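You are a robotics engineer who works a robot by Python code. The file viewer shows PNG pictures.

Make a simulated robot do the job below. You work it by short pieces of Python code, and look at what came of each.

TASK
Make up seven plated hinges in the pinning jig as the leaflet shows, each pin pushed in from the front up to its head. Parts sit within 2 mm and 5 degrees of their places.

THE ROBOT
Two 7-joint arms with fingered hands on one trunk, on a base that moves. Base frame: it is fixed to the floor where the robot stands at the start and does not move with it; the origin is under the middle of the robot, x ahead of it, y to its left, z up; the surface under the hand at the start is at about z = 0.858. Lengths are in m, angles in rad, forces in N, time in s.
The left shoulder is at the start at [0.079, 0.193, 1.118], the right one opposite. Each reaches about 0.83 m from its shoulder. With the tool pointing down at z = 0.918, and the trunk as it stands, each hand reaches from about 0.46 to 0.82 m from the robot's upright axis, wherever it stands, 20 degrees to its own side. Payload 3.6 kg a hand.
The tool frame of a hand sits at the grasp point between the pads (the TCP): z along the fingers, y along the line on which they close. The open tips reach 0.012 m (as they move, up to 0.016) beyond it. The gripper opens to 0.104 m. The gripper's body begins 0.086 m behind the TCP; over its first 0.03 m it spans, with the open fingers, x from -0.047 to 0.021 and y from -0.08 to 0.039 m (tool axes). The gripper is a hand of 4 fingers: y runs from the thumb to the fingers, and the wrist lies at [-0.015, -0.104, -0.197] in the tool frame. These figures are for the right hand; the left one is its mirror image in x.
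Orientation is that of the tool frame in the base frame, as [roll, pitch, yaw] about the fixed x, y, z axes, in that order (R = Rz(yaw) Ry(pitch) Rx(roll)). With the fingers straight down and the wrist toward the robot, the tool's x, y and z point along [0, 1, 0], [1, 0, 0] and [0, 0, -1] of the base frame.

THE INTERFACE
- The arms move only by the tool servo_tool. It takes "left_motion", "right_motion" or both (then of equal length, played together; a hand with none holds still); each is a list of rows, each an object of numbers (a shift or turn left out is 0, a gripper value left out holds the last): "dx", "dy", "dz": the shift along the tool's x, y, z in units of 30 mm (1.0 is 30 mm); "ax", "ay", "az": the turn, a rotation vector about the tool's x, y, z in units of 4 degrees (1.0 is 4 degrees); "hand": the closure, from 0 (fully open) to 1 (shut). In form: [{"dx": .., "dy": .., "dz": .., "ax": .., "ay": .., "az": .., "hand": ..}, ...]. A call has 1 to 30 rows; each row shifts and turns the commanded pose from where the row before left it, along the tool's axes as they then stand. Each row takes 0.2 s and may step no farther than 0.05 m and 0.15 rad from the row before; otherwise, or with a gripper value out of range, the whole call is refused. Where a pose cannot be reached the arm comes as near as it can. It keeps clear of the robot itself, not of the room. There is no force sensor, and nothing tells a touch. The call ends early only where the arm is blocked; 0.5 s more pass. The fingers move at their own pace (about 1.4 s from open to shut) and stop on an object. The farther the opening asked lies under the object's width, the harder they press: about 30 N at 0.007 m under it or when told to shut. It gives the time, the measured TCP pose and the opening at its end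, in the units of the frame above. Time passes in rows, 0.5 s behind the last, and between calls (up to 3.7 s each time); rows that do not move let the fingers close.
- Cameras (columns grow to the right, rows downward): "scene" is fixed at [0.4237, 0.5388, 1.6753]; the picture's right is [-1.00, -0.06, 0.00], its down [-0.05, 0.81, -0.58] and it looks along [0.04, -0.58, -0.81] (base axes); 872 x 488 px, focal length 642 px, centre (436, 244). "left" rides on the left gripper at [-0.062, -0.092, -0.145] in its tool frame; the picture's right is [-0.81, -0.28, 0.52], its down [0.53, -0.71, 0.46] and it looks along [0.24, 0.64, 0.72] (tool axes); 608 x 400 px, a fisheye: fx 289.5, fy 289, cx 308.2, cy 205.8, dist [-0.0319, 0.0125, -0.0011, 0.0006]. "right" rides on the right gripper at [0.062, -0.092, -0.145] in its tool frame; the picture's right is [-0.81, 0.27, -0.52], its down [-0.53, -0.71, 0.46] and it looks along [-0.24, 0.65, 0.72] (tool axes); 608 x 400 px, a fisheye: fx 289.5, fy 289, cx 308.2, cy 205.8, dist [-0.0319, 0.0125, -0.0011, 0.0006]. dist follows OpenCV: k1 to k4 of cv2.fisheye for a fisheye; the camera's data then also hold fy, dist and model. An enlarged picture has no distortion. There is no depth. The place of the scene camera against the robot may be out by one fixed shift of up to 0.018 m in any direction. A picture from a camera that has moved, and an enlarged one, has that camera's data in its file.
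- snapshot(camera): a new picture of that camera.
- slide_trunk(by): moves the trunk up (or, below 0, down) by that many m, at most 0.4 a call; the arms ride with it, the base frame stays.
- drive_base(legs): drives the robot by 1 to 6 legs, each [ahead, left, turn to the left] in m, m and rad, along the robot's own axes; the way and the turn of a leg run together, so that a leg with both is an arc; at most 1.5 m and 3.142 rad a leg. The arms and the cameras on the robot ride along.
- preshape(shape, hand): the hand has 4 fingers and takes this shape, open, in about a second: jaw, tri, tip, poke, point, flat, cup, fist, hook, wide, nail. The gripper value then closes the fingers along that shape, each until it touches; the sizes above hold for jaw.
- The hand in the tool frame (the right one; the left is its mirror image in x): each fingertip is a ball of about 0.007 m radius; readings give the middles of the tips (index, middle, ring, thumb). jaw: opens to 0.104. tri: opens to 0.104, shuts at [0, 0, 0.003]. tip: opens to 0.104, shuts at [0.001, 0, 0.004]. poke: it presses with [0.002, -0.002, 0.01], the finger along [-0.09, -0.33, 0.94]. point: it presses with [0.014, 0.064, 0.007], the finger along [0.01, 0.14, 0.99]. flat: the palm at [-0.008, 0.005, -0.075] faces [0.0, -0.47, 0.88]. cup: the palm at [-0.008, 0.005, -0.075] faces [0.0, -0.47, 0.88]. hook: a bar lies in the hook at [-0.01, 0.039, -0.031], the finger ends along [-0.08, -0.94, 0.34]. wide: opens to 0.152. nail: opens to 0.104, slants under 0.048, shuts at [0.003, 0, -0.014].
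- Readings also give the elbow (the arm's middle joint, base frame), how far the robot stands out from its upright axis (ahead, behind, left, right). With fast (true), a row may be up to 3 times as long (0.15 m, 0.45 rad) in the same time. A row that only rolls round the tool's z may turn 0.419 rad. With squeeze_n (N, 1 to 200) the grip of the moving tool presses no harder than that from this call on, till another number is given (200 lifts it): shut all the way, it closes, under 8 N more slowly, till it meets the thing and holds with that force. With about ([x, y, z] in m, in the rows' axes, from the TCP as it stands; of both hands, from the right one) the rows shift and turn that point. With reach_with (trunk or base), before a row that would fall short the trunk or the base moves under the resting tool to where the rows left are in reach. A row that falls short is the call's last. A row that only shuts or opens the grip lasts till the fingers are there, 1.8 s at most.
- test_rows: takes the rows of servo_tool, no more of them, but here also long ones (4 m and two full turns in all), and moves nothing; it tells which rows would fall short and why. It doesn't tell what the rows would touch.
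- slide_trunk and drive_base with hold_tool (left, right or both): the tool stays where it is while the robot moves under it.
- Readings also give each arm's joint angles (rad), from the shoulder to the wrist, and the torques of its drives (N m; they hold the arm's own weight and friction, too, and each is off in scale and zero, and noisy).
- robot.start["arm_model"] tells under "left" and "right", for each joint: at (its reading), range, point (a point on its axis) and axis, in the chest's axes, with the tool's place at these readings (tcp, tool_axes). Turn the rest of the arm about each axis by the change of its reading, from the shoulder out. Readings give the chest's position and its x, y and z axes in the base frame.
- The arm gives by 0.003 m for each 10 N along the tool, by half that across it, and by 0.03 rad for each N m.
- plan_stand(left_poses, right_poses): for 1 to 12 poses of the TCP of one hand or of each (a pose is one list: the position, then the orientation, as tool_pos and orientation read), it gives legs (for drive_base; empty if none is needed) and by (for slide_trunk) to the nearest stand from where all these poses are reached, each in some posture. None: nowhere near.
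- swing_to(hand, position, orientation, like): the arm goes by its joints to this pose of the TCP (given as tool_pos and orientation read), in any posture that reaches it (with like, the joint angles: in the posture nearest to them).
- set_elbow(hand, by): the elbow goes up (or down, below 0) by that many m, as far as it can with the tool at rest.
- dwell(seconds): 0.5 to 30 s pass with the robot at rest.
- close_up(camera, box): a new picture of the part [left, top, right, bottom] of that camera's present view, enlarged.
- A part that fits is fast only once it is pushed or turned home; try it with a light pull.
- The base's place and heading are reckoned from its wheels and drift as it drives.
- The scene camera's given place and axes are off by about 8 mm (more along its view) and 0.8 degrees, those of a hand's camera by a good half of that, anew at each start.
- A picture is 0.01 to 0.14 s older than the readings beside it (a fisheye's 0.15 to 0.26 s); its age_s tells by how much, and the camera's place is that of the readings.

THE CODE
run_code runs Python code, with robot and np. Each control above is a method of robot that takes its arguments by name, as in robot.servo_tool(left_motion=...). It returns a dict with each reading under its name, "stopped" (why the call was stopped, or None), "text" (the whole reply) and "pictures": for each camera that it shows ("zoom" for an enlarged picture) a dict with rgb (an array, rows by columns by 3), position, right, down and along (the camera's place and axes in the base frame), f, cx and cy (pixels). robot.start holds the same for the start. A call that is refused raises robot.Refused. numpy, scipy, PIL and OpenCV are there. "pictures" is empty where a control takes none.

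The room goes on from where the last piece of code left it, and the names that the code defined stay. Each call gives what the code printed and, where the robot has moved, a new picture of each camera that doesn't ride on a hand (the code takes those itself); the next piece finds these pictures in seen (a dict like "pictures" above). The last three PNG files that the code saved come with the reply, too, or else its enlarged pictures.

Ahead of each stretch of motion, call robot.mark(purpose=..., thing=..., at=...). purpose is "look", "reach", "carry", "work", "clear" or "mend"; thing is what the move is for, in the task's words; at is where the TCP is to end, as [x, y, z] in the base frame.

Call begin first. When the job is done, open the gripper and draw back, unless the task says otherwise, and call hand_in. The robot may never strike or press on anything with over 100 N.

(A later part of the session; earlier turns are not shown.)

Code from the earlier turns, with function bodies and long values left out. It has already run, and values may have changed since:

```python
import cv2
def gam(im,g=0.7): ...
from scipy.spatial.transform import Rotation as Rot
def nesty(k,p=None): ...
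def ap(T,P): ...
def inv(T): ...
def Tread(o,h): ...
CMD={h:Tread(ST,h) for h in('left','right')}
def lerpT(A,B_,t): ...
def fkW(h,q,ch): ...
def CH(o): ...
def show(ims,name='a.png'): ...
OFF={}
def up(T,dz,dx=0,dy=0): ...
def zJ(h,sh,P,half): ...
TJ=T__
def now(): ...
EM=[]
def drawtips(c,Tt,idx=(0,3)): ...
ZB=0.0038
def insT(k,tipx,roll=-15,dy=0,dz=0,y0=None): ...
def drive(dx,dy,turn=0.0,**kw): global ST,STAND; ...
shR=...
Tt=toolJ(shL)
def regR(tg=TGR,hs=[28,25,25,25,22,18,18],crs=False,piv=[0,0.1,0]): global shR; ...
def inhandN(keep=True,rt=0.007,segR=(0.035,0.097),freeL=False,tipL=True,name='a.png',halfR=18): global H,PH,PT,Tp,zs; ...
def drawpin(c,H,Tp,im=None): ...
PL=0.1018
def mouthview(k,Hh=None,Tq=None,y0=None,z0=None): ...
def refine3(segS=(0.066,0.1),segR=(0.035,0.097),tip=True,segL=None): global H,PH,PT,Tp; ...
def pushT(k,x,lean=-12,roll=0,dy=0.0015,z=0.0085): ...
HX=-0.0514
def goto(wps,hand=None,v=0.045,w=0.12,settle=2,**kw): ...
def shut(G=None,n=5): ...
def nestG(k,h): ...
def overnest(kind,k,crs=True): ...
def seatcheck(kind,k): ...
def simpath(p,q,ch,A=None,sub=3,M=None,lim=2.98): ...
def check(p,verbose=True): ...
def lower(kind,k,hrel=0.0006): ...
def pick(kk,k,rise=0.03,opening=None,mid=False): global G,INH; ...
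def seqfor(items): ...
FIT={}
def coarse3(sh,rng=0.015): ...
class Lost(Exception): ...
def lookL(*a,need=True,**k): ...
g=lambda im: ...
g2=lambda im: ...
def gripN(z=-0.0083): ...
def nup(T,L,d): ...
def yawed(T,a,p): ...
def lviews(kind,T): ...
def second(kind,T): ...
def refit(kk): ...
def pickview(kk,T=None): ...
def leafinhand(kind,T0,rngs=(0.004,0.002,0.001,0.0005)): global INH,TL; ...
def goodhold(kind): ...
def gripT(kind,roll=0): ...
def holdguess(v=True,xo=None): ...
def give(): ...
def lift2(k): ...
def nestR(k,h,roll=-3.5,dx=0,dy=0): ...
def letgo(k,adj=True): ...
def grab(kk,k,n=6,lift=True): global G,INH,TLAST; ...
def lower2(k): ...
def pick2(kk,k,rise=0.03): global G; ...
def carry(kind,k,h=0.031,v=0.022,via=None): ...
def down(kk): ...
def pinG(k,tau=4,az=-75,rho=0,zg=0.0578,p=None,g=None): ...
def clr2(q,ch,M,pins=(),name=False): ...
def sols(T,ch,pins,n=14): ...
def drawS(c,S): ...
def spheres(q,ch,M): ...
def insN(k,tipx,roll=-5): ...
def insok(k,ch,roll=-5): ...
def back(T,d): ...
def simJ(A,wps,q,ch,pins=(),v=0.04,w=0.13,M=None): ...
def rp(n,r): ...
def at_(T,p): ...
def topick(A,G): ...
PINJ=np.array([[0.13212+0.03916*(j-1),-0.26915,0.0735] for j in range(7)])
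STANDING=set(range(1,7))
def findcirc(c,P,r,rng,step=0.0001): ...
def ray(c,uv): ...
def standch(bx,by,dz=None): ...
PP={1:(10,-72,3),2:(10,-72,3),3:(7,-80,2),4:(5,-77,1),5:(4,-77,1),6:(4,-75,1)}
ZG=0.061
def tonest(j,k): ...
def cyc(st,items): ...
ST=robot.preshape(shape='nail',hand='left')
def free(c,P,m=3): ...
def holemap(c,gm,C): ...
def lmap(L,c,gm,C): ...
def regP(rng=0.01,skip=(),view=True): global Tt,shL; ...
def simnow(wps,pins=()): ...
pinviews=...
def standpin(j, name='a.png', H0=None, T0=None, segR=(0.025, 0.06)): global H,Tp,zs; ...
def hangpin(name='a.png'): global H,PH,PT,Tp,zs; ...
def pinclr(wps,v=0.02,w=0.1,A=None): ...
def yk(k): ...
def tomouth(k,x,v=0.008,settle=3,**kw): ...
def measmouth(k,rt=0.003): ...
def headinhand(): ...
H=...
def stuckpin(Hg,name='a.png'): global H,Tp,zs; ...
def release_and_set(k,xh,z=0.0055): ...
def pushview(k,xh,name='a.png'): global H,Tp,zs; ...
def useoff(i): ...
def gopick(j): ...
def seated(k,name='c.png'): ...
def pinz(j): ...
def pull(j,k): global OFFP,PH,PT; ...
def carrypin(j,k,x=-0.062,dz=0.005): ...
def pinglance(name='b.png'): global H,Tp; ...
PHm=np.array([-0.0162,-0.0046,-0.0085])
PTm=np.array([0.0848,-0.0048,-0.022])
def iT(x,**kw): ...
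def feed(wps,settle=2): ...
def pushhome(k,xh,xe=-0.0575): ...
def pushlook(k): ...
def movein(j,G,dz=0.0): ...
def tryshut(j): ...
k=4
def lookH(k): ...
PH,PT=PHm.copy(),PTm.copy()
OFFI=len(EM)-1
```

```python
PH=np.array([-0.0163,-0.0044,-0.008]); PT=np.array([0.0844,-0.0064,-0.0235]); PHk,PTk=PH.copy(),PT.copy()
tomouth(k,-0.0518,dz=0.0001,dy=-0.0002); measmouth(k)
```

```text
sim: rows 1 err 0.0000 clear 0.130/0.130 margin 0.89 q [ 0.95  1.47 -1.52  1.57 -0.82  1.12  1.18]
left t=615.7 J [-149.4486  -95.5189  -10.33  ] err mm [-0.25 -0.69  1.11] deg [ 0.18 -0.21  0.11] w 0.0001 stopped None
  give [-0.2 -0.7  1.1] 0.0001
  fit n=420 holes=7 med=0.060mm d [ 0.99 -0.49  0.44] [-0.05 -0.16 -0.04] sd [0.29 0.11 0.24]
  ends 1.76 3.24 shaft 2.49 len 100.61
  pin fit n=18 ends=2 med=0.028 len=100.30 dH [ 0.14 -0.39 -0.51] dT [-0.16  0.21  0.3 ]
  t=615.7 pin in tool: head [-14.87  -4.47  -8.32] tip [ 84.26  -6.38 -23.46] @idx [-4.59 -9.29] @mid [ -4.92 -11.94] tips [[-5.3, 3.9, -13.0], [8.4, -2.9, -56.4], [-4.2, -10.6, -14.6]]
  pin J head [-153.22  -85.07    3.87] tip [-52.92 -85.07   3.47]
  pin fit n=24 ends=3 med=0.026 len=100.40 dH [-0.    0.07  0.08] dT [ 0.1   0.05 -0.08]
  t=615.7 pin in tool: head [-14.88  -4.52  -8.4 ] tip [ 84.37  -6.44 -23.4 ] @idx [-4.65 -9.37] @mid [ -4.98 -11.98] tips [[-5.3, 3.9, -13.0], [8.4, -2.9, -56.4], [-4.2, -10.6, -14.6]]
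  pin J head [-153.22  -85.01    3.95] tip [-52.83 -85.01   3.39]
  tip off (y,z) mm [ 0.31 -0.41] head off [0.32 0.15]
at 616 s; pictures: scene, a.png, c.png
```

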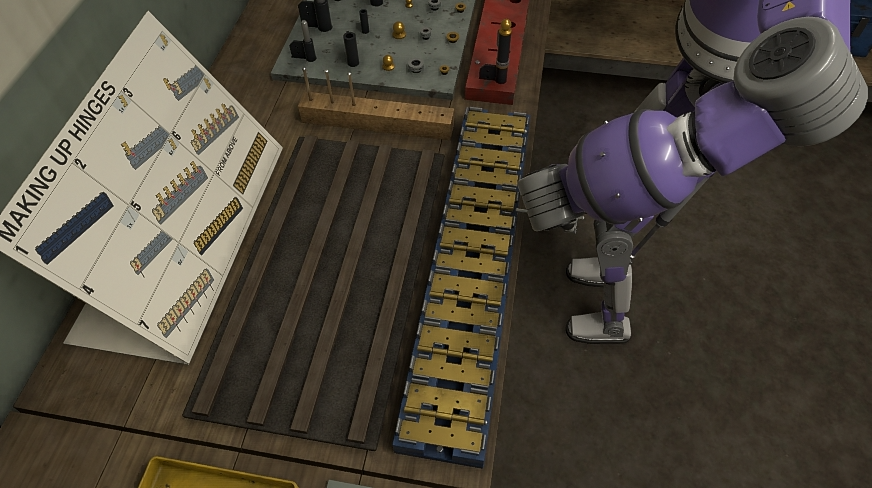

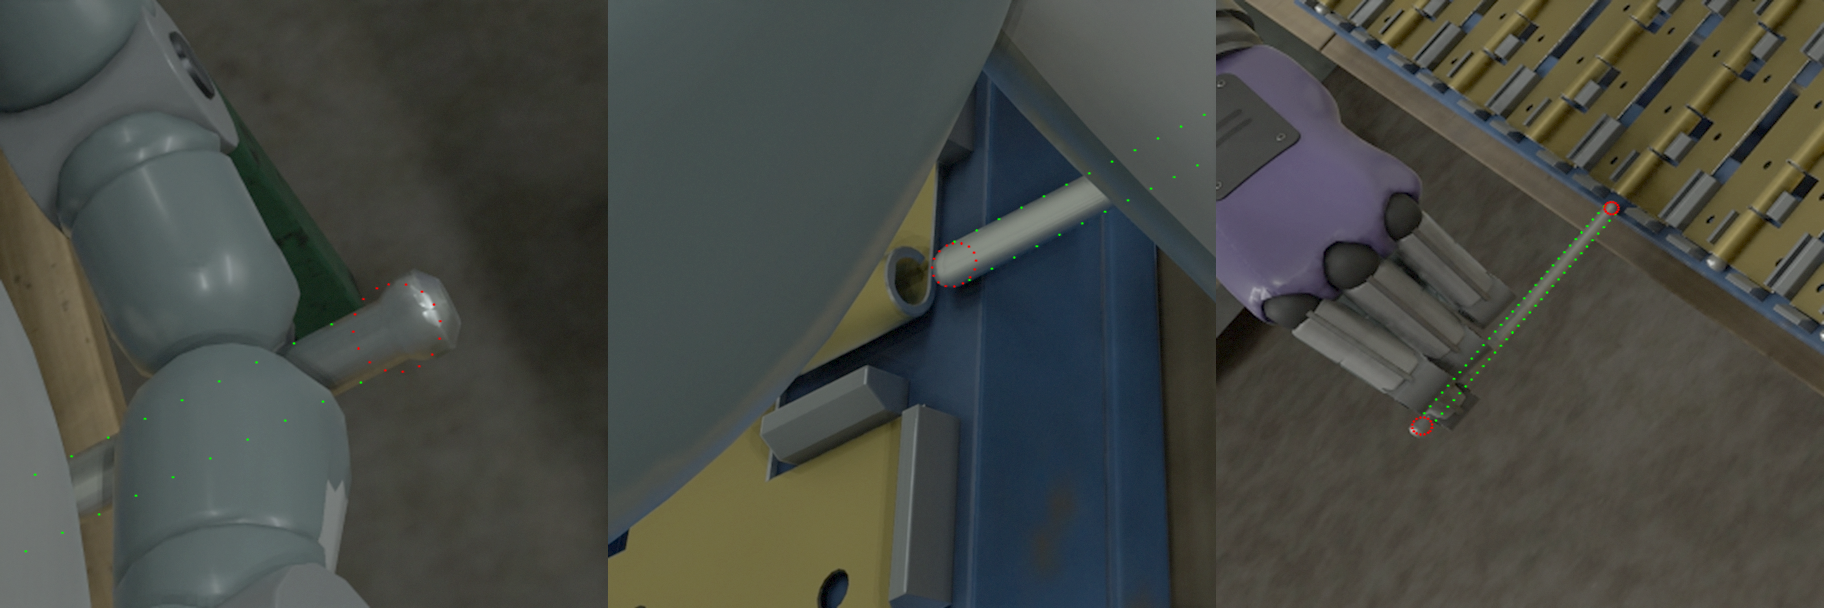

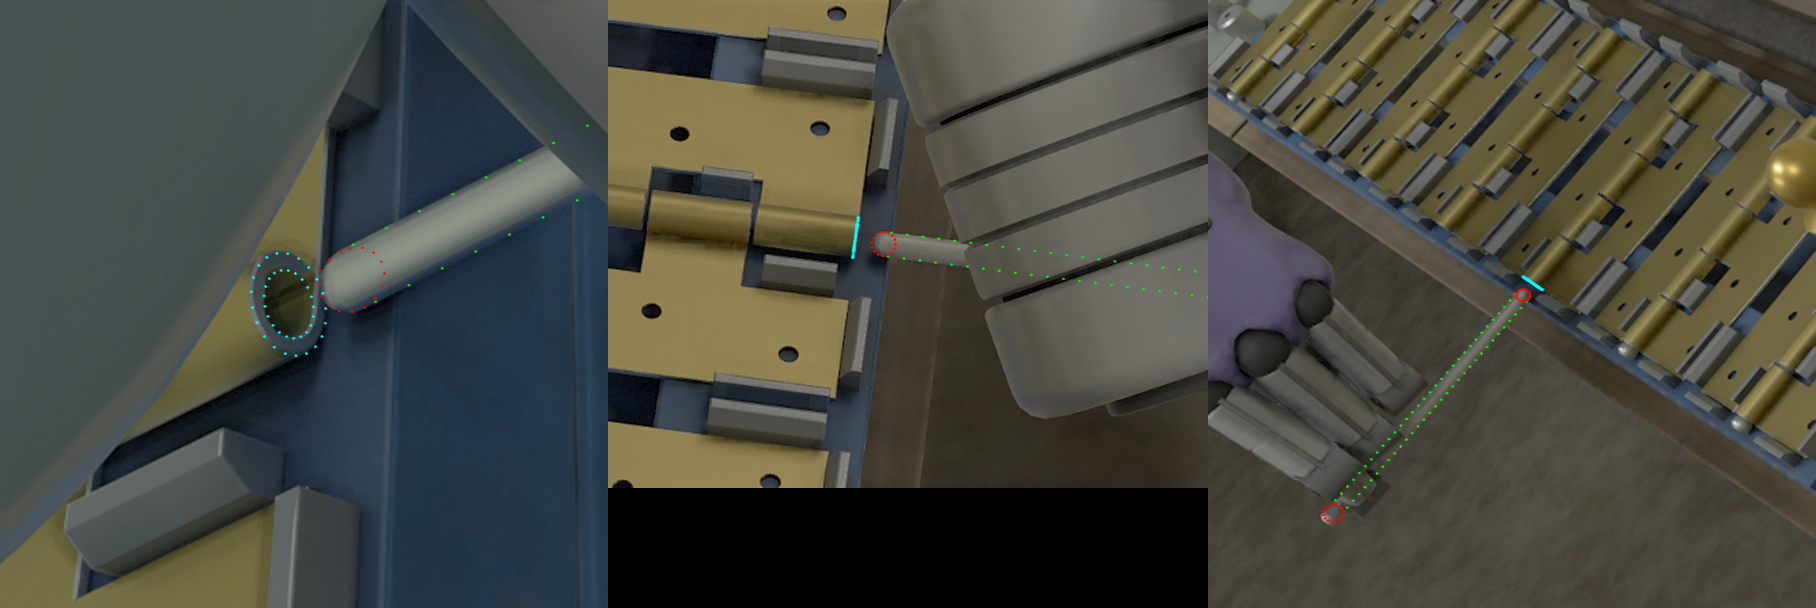

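```python
PH,PT=PHk.copy(),PTk.copy()
robot.mark(purpose='work',thing='pin',at=ap(TJ,iT(0.02)[:3,3]).tolist())
feed([(iT(-0.051),0.003),(iT(-0.036),0.004)])
```

```text
sim: rows 6 err 0.0000 clear 0.128/0.128 margin 0.86 q [ 0.97  1.44 -1.51  1.52 -0.83  1.15  1.2 ]
left t=617.4 J [-133.2479  -95.3953   -9.8587] err mm [-0.81 -0.3   1.73] deg [ 0.25 -0.05  0.16] w 0.0001 stopped None
  give [-0.8 -0.3  1.7] 0.0001
  fit n=429 holes=7 med=0.053mm d [ 0.85 -0.96  0.45] [-0.07 -0.26 -0.13] sd [0.25 0.1  0.23]
  grip point [-125.5  -84.6    3.7] off [ 0.8 -0.1] tip by hand [-36.8 -84.4   3.3]
  head [-138.4  -84.3    4.1] off [1.  0.3] tip x -36.6 gap 0.02 scores 1.9 3.7 in tool [-16.   -4.6  -8.4]
at 617 s; pictures: scene, a.png
```

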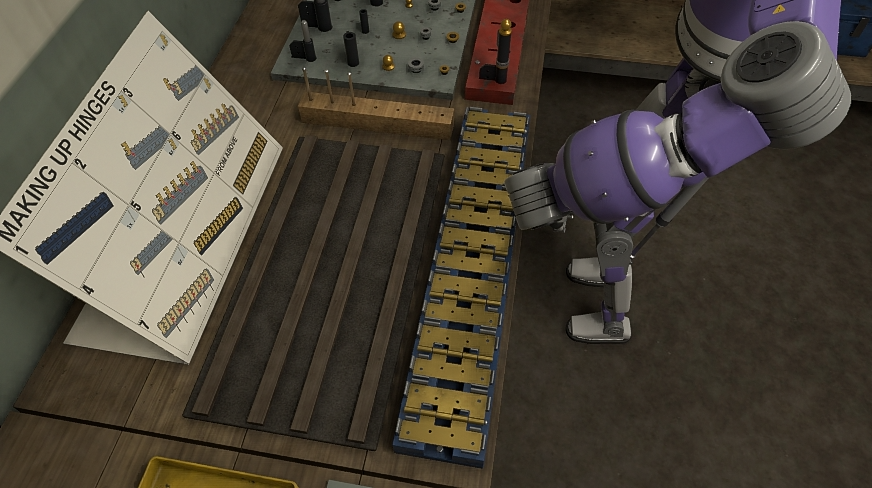

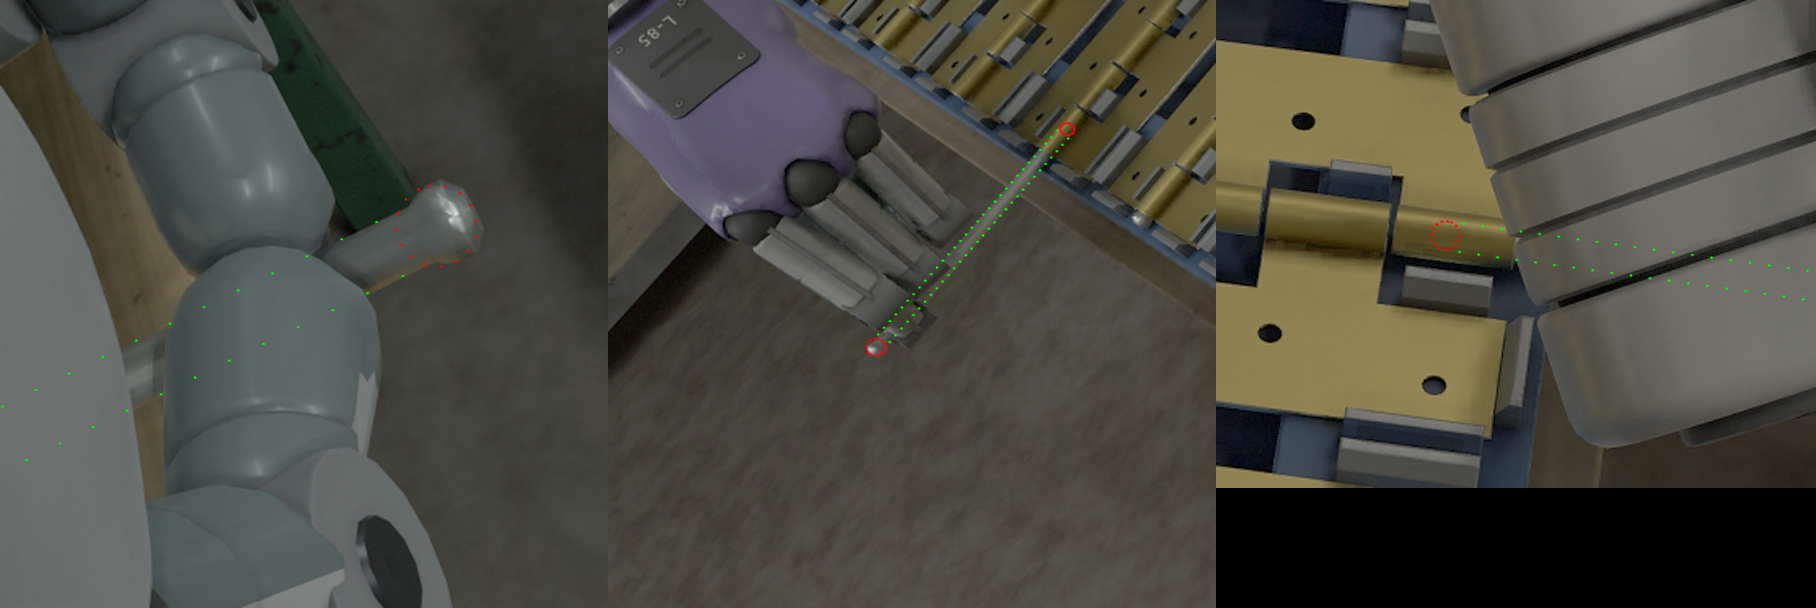

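```python
feed([(iT(-0.03,dz=0.0003,dy=-0.0002),0.004),(iT(-0.002,dz=0.0004,dy=-0.0004),0.005)])
```

```text
sim: rows 9 err 0.0000 clear 0.128/0.128 margin 0.80 q [ 1.01  1.35 -1.48  1.41 -0.85  1.21  1.23]
left t=619.7 J [-97.6441 -96.6764 -10.0246] err mm [-0.09 -0.45  1.38] deg [ 0.33 -0.32  0.33] w 0.0001 stopped None
  give [-0.1 -0.5  1.4] 0.0001
  fit n=509 holes=7 med=0.041mm d [ 0.89 -1.06  0.04] [-0.35  0.03 -0.15] sd [0.28 0.15 0.37]
  grip point [-91.5 -84.8   4.1] off [0.5 0.3] tip by hand [ -2.9 -84.6   4.2]
  head [-104.5  -85.4    3. ] off [-0.1 -0.8] tip x -2.7 gap 0.13 scores 1.9 3.3 in tool [-15.9  -4.   -6.9]
at 620 s; pictures: scene, a.png
```

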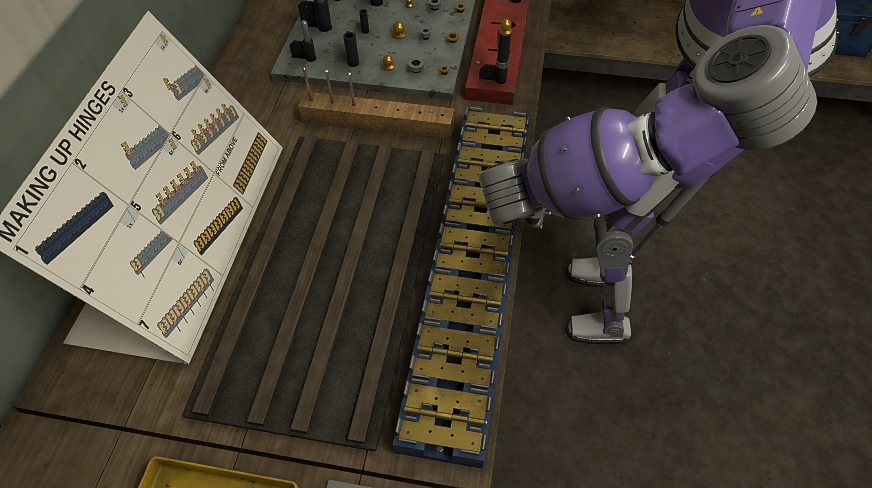

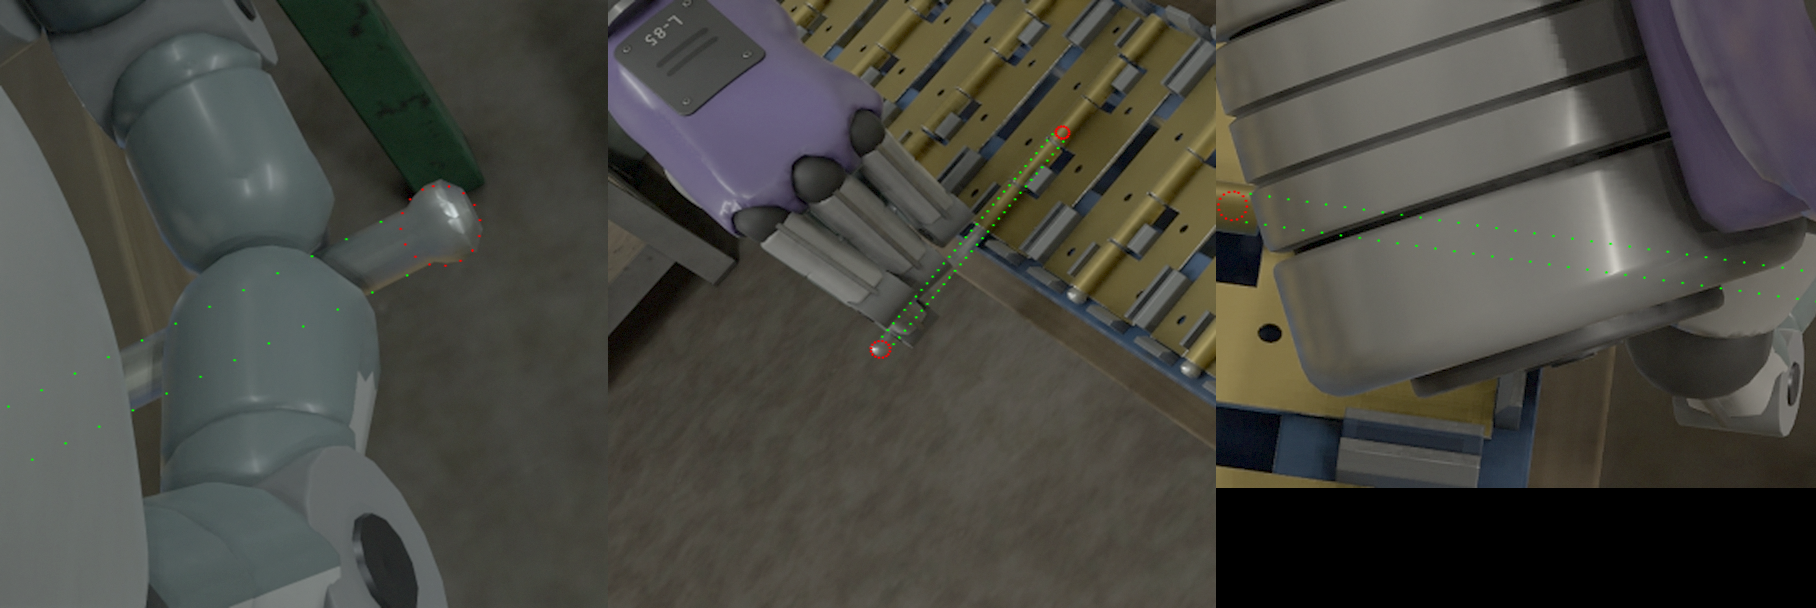

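```python
feed([(iT(0.003,dz=0.0007,dy=0.0),0.004),(iT(0.021,dz=0.0007,dy=0.0),0.005)])
xh=H[0]
if xh>-0.084 and np.abs(H[1:]-[yk(k),ZB]).max()<0.002:
    release_and_set(k,xh,z=0.0065); lookH(k); pushview(k,xh,'b.png')
```

```text
sim: rows 7 err 0.0000 clear 0.128/0.128 margin 0.77 q [ 1.11  1.29 -1.56  1.33 -0.83  1.24  1.23]
left t=621.6 J [-74.5077 -96.4299  -8.7655] err mm [-0.72  0.52  2.43] deg [ 0.16 -0.37  0.05] w 0.0001 stopped None
  give [-0.7  0.5  2.4] 0.0001
  fit n=609 holes=6 med=0.051mm d [ 0.26  0.68 -1.08] [ 0.13 -0.01  0.36] sd [0.19 0.12 0.34]
  grip point [-67.9 -85.8   5.6] off [-0.5  1.8] tip by hand [ 20.7 -86.4   5.6]
  head [-81.1 -86.2   4.5] off [-0.9  0.7] tip x 20.6 gap 0.26 scores 2.2 3.1 in tool [-16.1  -4.   -6.9]
left t=623.3 J [-75.0741 -97.6033  -9.8667] err mm [-1.42 -0.58  1.33] deg [ 0.16 -0.37  0.05] w 0.0167 stopped None
   sim    n=8 err 0.0001 clr 0.001 jig/7@0 marg 0.76 dq 0.13 [ 0.98  1.56 -1.58  1.64 -0.69  0.8   0.87]
  sim: rows 9 err 0.0002 clear 0.129/0.129 margin 0.76 q [ 0.98  1.56 -1.58  1.64 -0.69  0.8   0.87]
left t=625.6 J [-102.035   -75.1418  -11.7772] err mm [-1.32 -0.58  1.88] deg [ 0.07 -0.07 -0.11] w 0.0167 stopped None
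  give [-1.3 -0.6  1.9] 0.0167 [[-0.0032, 0.016, -0.0125], [0.0088, -0.0043, -0.0468], [0.0252, -0.0069, -0.0558], [-0.0024, -0.0156, -0.0144]]
  fit n=520 holes=6 med=0.059mm d [-0.25  0.29  0.45] [-0.13 -0.13 -0.15] sd [0.25 0.07 0.21]
  hand was off by [ 0.2 -0.4 -0.3] 0.24 deg
  head right [-80.3 -85.3   4.5] 2.6 left [-82.1 -85.3   4.2] 1.9 index [-98.8 -85.4   4.3] axis y -85.3
at 626 s; pictures: scene, a.png, b.png
```

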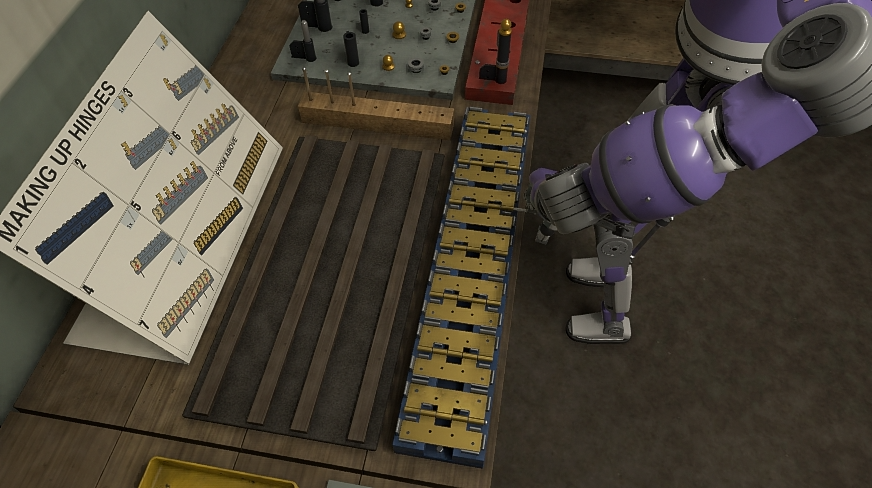

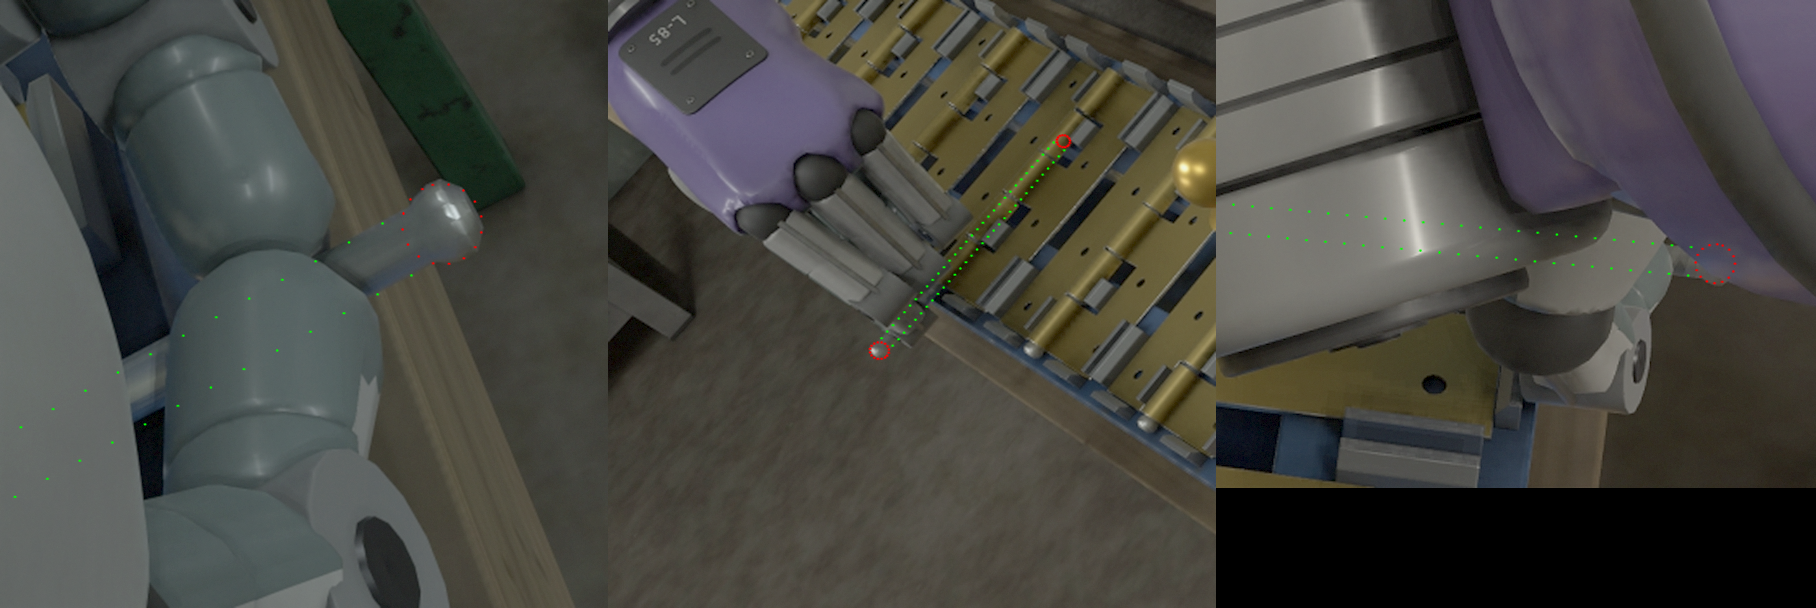

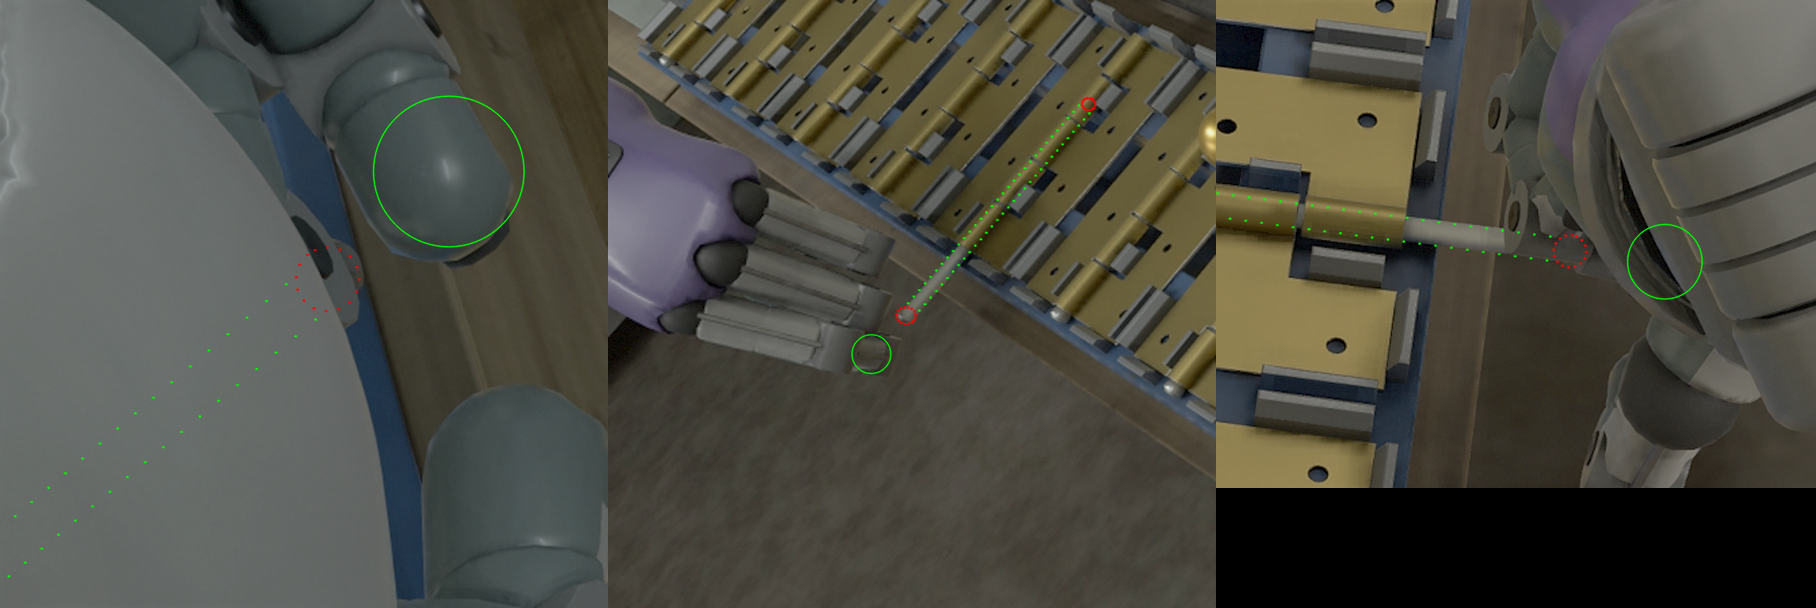

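```python
pushhome(k,xh)
```

```text
sim: rows 12 err 0.0000 clear 0.142/0.142 margin 0.88 q [ 1.01  1.47 -1.53  1.54 -0.74  0.87  0.94]
left t=628.9 J [-63.6629 -74.2827 -10.1442] err mm [-4.31  0.19  1.49] deg [0.22 0.04 0.1 ] w 0.0167 stopped None
  give [-4.3  0.2  1.5] [-0.0034, 0.015, -0.0138]
at 629 s; pictures: scene, a.png
```

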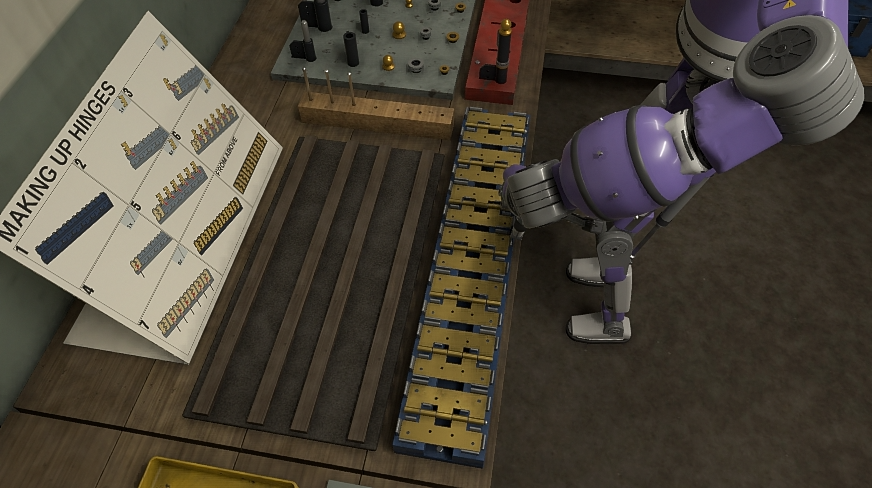

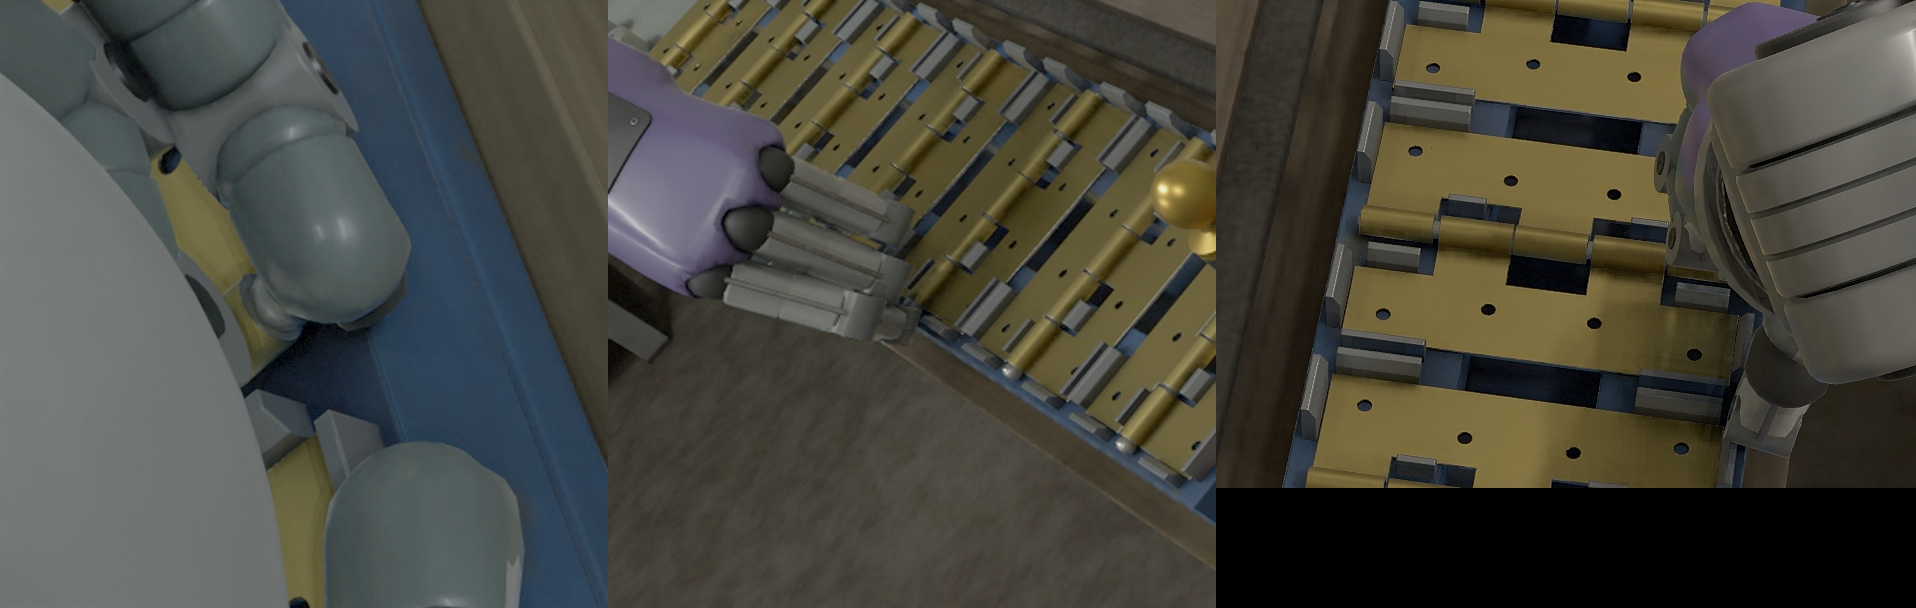

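```python
PHm=np.array([-0.0163,-0.0044,-0.0081]); PTm=np.array([0.0846,-0.0052,-0.0225]); PHg,PTg=PHm.copy(),PTm.copy(); PH,PT=PHm.copy(),PTm.copy()
qn=np.array(ST['left_joint angles']); MV=now()@inv(fkW('left',qn,CH(ST))[0]); b0=ap(inv(TJ),np.r_[ST['robot x, y, heading'][:2],0])[:2]; print(b0)
def pickwps(A,G):
    P=back(G,0.035); A2=up(A,0.05,dx=-0.016); Mid=lerpT(A2,P,0.55); Mid[:3,3]=[0.5*A2[0,3]+0.5*P[0,3]+0.02,0.5*A2[1,3]+0.5*max(P[1,3],-0.2),0.125]
    return [A2,Mid,up(back(G,0.04),0.03),up(back(G,0.024),0.005)]
def cyc2(st,items,PPx=None,verbose=True):
    PPx=PP if PPx is None else PPx
    A=up(now(),0.05,dx=-0.016); q=simJ(now(),[A],qn,CH(ST),M=MV)['q']
    for t in np.linspace(0,1,12)[1:]:
        ch=standch(*(b0+(np.array(st)-b0)*t)); q=simJ(A,[A],q,ch,M=MV)['q']
    out=[]; first=True; left={4,5,6}; sv=dict(PP); PP.update(PPx)
    for j,k_ in items:
        G=back(pinG(j,*PP[j],ZG),-0.0006); w=pickwps(up(A,-0.05,dx=0.016) if first else A,G); r=simJ(A,w[1:] if first else w,q,ch,left,M=MV); first=False; left=left-{j}
        c1=min(r['C'][3:]); r1=simJ(w[-1],[G],r['q'],ch,left,M=MV); c=clr2(r1['q'],ch,MV,(),True); cp=r1['clr']
        _,w2=tonest(j,k_); I=insT(k_,-0.062,roll=-5,y0=yk(k_)); r2=simJ(G,w2[:3]+[up(I,0.04),I],r1['q'],ch,(),M=MV)
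        F=insT(k_,0.021,roll=-5,y0=yk(k_)); A=pushT(k_,-0.0575); r3=simJ(I,[F,pushT(k_,-0.098),A],r2['q'],ch,M=MV); q=r3['q']
        out.append('p%d: way %.0f at %.0f %s pin %.0f j4 %.2f/%.2f j6 %.2f m%.2f e%.1f dq %.2f'%(j,c1[0]*1000,c[0]*1000,c[1],cp[0]*1000,r1['q'][3],r2['q'][3],r1['q'][5],min(x['marg'] for x in (r,r1,r2,r3)),max(x['err'] for x in (r,r1,r2,r3))*1000,max(x['dq'] for x in (r,r1,r2,r3))))
    PP.update(sv); print(st,'\n   '+'\n   '.join(out))
for st in [(-0.28,-0.28),(-0.28,-0.33),(-0.26,-0.30)]:
    cyc2(st,[(4,3),(5,2),(6,1)])
```

```text
[-0.3464 -0.4921]
(-0.28, -0.28) 
   p4: way 21 at 16 stops/10 pin 4 j4 1.28/2.11 j6 0.22 m0.13 e0.2 dq 0.21
   p5: way 23 at 18 stops/11 pin 4 j4 1.06/1.88 j6 0.33 m0.33 e0.2 dq 0.20
   p6: way 28 at 21 mat/25 pin 21 j4 0.83/1.57 j6 0.41 m0.57 e0.2 dq 0.22
(-0.28, -0.33) 
   p4: way 21 at 20 stops/32 pin 4 j4 1.28/1.98 j6 0.31 m0.22 e0.2 dq 0.16
   p5: way 27 at 22 mat/25 pin 4 j4 1.06/1.71 j6 0.40 m0.46 e0.2 dq 0.18
   p6: way 28 at 21 mat/25 pin 21 j4 0.83/1.35 j6 0.47 m0.61 e0.2 dq 0.17
(-0.26, -0.3) 
   p4: way 21 at 17 stops/10 pin 4 j4 1.37/2.10 j6 0.23 m0.12 e0.2 dq 0.21
   p5: way 24 at 19 stops/11 pin 4 j4 1.18/1.85 j6 0.31 m0.34 e0.2 dq 0.21
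   p6: way 28 at 21 mat/25 pin 21 j4 0.98/1.52 j6 0.36 m0.59 e0.2 dq 0.21
at 629 s; pictures: none, as the robot has not moved
```

```python
print([np.round(j['range'],2) for j in robot.start['arm_model']['left']['joints']] if 'joints' in robot.start['arm_model']['left'] else robot.start['arm_model']['left'].keys())
for st in [(-0.30,-0.35),(-0.29,-0.38)]:
  for PPx in [{4:(8,-73,2),5:(8,-73,2),6:(8,-73,2)},{4:(6,-75,2),5:(6,-74,2),6:(6,-72,2)}]:
    print(PPx); cyc2(st,[(4,3),(5,2),(6,1)],PPx)
```

```text
dict_keys(['at', 'range', 'point', 'axis', 'slides', 'tcp', 'tool_axes'])
{4: (8, -73, 2), 5: (8, -73, 2), 6: (8, -73, 2)}
(-0.3, -0.35) 
   p4: way 24 at 19 stops/32 pin 6 j4 1.27/1.89 j6 0.25 m0.31 e0.2 dq 0.16
   p5: way 29 at 32 stops/11 pin 6 j4 1.06/1.60 j6 0.32 m0.56 e0.1 dq 0.17
   p6: way 29 at 27 leaflet/2 pin 27 j4 0.77/1.20 j6 0.44 m0.50 e0.2 dq 0.16
{4: (6, -75, 2), 5: (6, -74, 2), 6: (6, -72, 2)}
(-0.3, -0.35) 
   p4: way 19 at 17 stops/32 pin 5 j4 1.21/1.89 j6 0.34 m0.31 e0.2 dq 0.16
   p5: way 28 at 27 mat/25 pin 6 j4 1.01/1.60 j6 0.39 m0.56 e0.2 dq 0.16
   p6: way 29 at 26 mat/25 pin 26 j4 0.75/1.20 j6 0.46 m0.51 e0.2 dq 0.15
{4: (8, -73, 2), 5: (8, -73, 2), 6: (8, -73, 2)}
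(-0.29, -0.38) 
   p4: way 24 at 20 stops/32 pin 6 j4 1.30/1.81 j6 0.31 m0.36 e0.2 dq 0.16
   p5: way 29 at 33 mat/25 pin 6 j4 1.10/1.49 j6 0.36 m0.64 e0.1 dq 0.17
   p6: way 29 at 27 leaflet/2 pin 27 j4 0.83/1.03 j6 0.46 m0.41 e0.2 dq 0.15
{4: (6, -75, 2), 5: (6, -74, 2), 6: (6, -72, 2)}
(-0.29, -0.38) 
   p4: way 19 at 17 stops/32 pin 5 j4 1.24/1.81 j6 0.40 m0.36 e0.2 dq 0.15
   p5: way 28 at 27 mat/25 pin 6 j4 1.05/1.49 j6 0.43 m0.64 e0.1 dq 0.16
   p6: way 29 at 26 mat/25 pin 26 j4 0.82/1.03 j6 0.48 m0.41 e0.2 dq 0.15
at 629 s; pictures: none, as the robot has not moved
```

```python
PP.update({4:(8,-73,2),5:(8,-73,2),6:(8,-73,2)})
A=now(); A2=up(A,0.055,dx=-0.016)
robot.mark(purpose='clear',thing='pin',at=ap(TJ,A2[:3,3]).tolist())
goto([(up(A,0.004,dx=-0.014),0.012),A2],v=0.03,settle=1); print(np.round(give()*1000,1))
seated(4)
oR=OFF['right'].copy(); oL=OFF['left'].copy(); gR=Tread(ST,'right'); 
robot.mark(purpose='reach',thing='pin',at=ap(TJ,pinG(4,*PP[4],ZG)[:3,3]).tolist())
drive(-0.295-b0[0],-0.35-b0[1],hold_tool='left'); print(ST['left_joint angles'],ST['chest position'])
```

```text
sim: rows 5 err 0.0001 clear 0.144/0.144 margin 0.81 q [ 1.05  1.62 -1.47  1.71 -0.79  0.92  1.05]
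left t=630.4 J [-78.0718 -75.209   43.28  ] err mm [-3.18 -1.02 -0.17] deg [ 0.22 -0.01  0.1 ] w 0.0161 stopped None
[-3.2 -1.  -0.2]
  head x: right -50.8 (3.4) scene -50.8 (3.3)
stopped None base J [-0.289 -0.349] hd 0.050
[0.899, 1.655, -1.449, 2.241, -1.237, 0.539, 1.588] [0.0678, -0.3137, 1.3049]
at 634 s; pictures: scene, c.png
```

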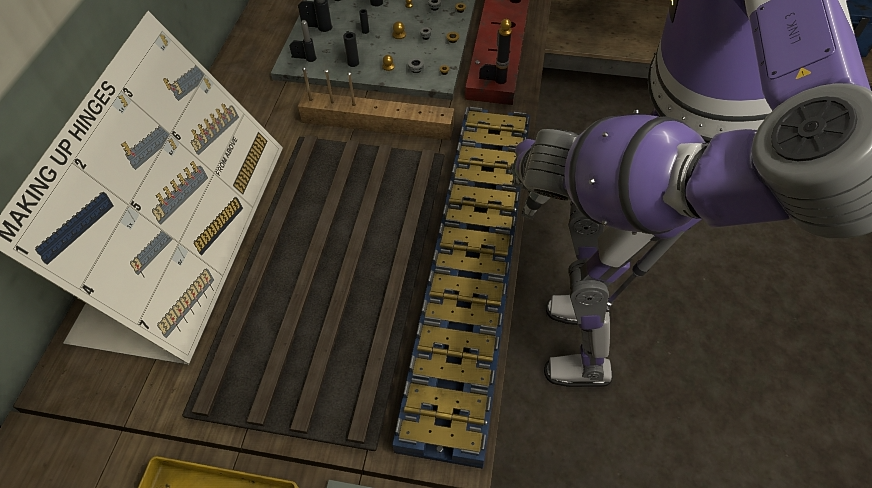

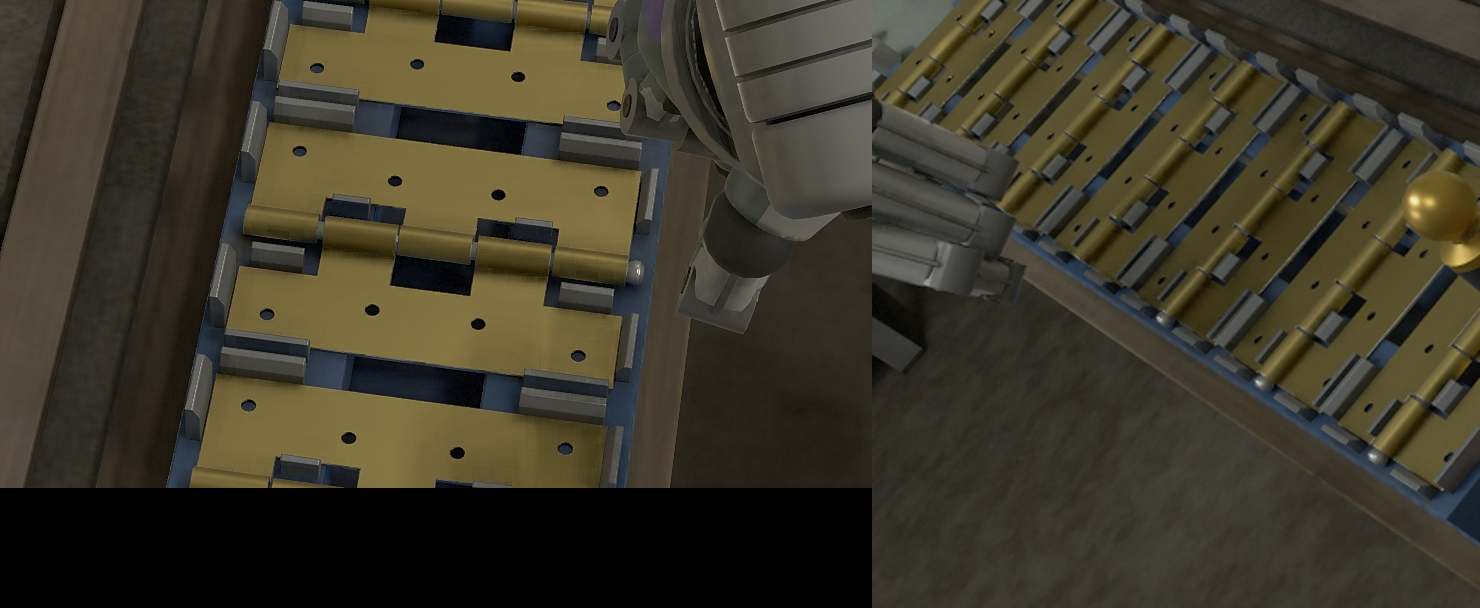

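```python
regR(tg=[[0,y,0] for y in (-0.25,-0.15,-0.05,0.05,0.15,0.25)],hs=[34,32,30,28,26,24],crs=True,piv=[0,-0.1,0])
D=inv(OFF['right'])@oR; Tl=inv(oL)@CMD['left']; print('left hand shift expected from right camera',np.round(((D@Tl)[:3,3]-Tl[:3,3])*1000,1),np.round(np.degrees(Rot.from_matrix(D[:3,:3]).as_rotvec()),2))
OFF['left']=oL@inv(D)
try: lookH(4)
except Lost as e: print(e)
z=zJ('right',shR,PINJ[4]-[0,0,0.02],45); im=g(z['rgb']).copy()
for j in STANDING: im=drawpin(z,PINJ[j],PINJ[j]-[0,0,0.066],im)
z2=zJ('right',shR,[-0.07,0,0.02],35); im2=drawtips(z2,Tt)
for kk in range(7): im2=drawpin(z2,np.array([HX,yk(kk),ZB]),np.array([HX+PL,yk(kk),ZB]),im2)
show([im,im2,cv2.resize(gam(shR['full']['rgb'],0.7),None,fx=1.2,fy=1.2)])
```

```text
coarse [4. 7. 1.]
  fit n=7717 holes=40 med=0.082mm d [ 0.69 -4.12 -0.84] [0.05 0.04 0.04] sd [0.01 0.19 0.12]
left hand shift expected from right camera [-4.7 -2.8 -0.2] [-0.05 -0.04 -0.04]
  fit n=811 holes=5 med=0.054mm d [-5.09 -1.95  3.48] [-0.02 -0.01  0.11] sd [0.11 0.04 0.16]
  hand was off by [ 5.1  2.  -3.5] 0.11 deg
at 634 s; pictures: a.png
```

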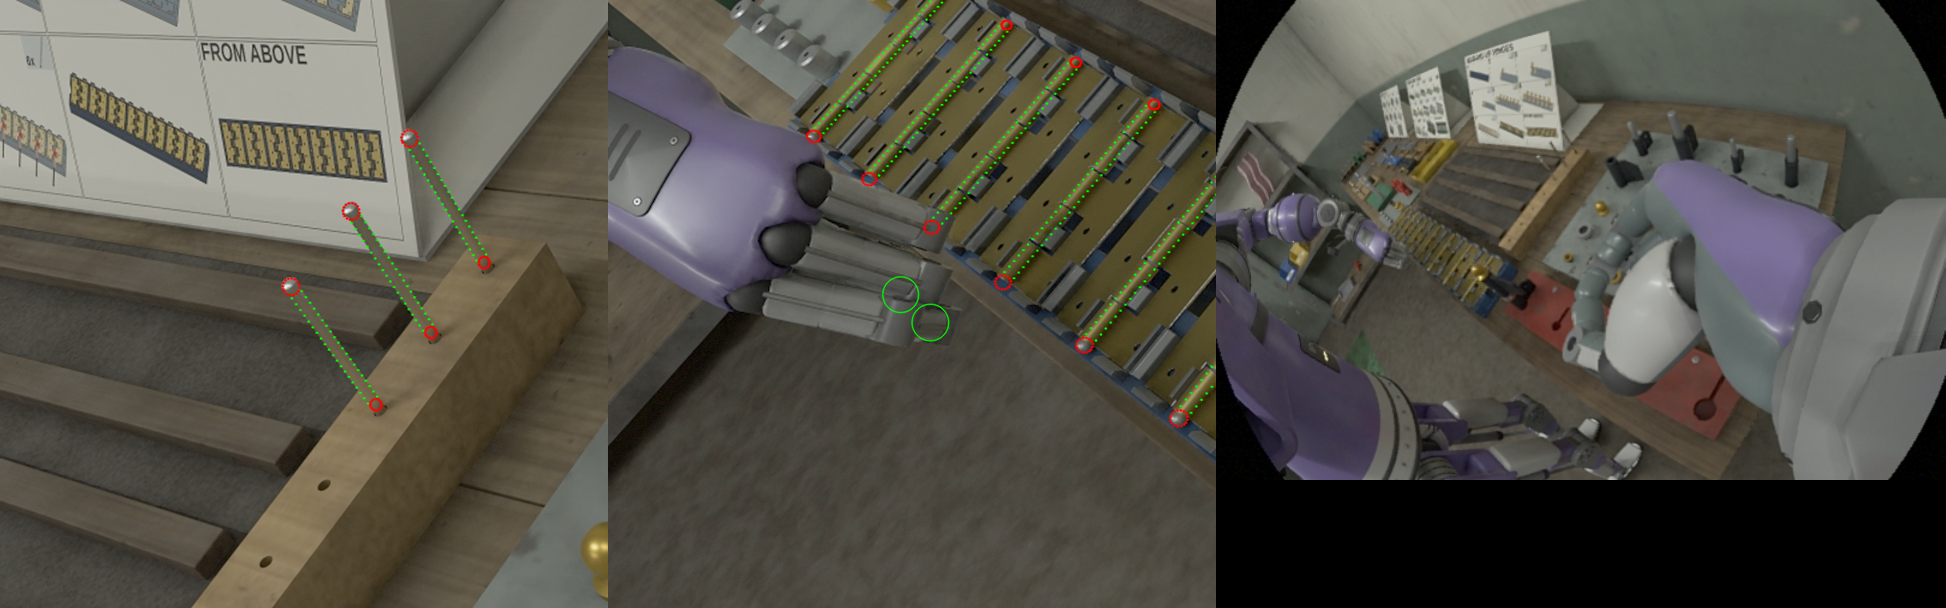

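```python
OFFI=len(EM)-1
j=4; G=pinG(j,*PP[j],ZG); A=now(); w=pickwps(up(A,-0.05,dx=0.016),G); wps=[w[1],up(back(G,0.045),0.032),(up(back(G,0.028),0.010),0.02)]
r=simnow(wps,pins=STANDING); c=min(r['C']); print(c)
if c[0]>0.015 and r['err']<0.001:
    goto(wps,v=0.04,w=0.13,settle=3); print('  give',np.round(give()*1000,1),ST['left_joint angles'])
    regP(0.009); pinviews(4)
```

```text
sim    n=21 err 0.0002 clr 0.028 stops/25@20 marg 0.29 dq 0.13 [ 0.64  0.64 -0.93  1.38  0.34  0.24  1.89]
(np.float64(0.027832969390135583), 'stops/25')
  sim: rows 21 err 0.0002 clear 0.030/0.030 margin 0.29 q [ 0.64  0.64 -0.93  1.38  0.34  0.24  1.89]
left t=639.1 J [ 238.8422 -257.4141   66.0789] err mm [ 0.66 -1.49  0.26] deg [-0.16 -0.05 -0.06] w 0.0161 stopped None
  give [ 0.7 -1.5  0.3] [0.634, 0.637, -0.92, 1.379, 0.311, 0.234, 1.916]
  coarse [ 2.  -5.5 -0.5] score 3.90 of 4
  regP [('hole', 3, 3.4), ('head', 4, 4.4), ('head', 5, 2.9), ('head', 6, 2.3)] res mm [0.02 0.09 0.13 0.08] moved [-3.1  6.   0.6] [ 0.19  0.2  -0.54] sd tool [0.2  0.14 0.24]
  pin in tool [ 6.7  0.4 24.7] want [ -3.   -0.3 -11.3] tips [[-3.4, 15.0, -13.8], [-2.3, -15.3, -14.9]]
at 639 s; pictures: scene, a.png, b.png
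```

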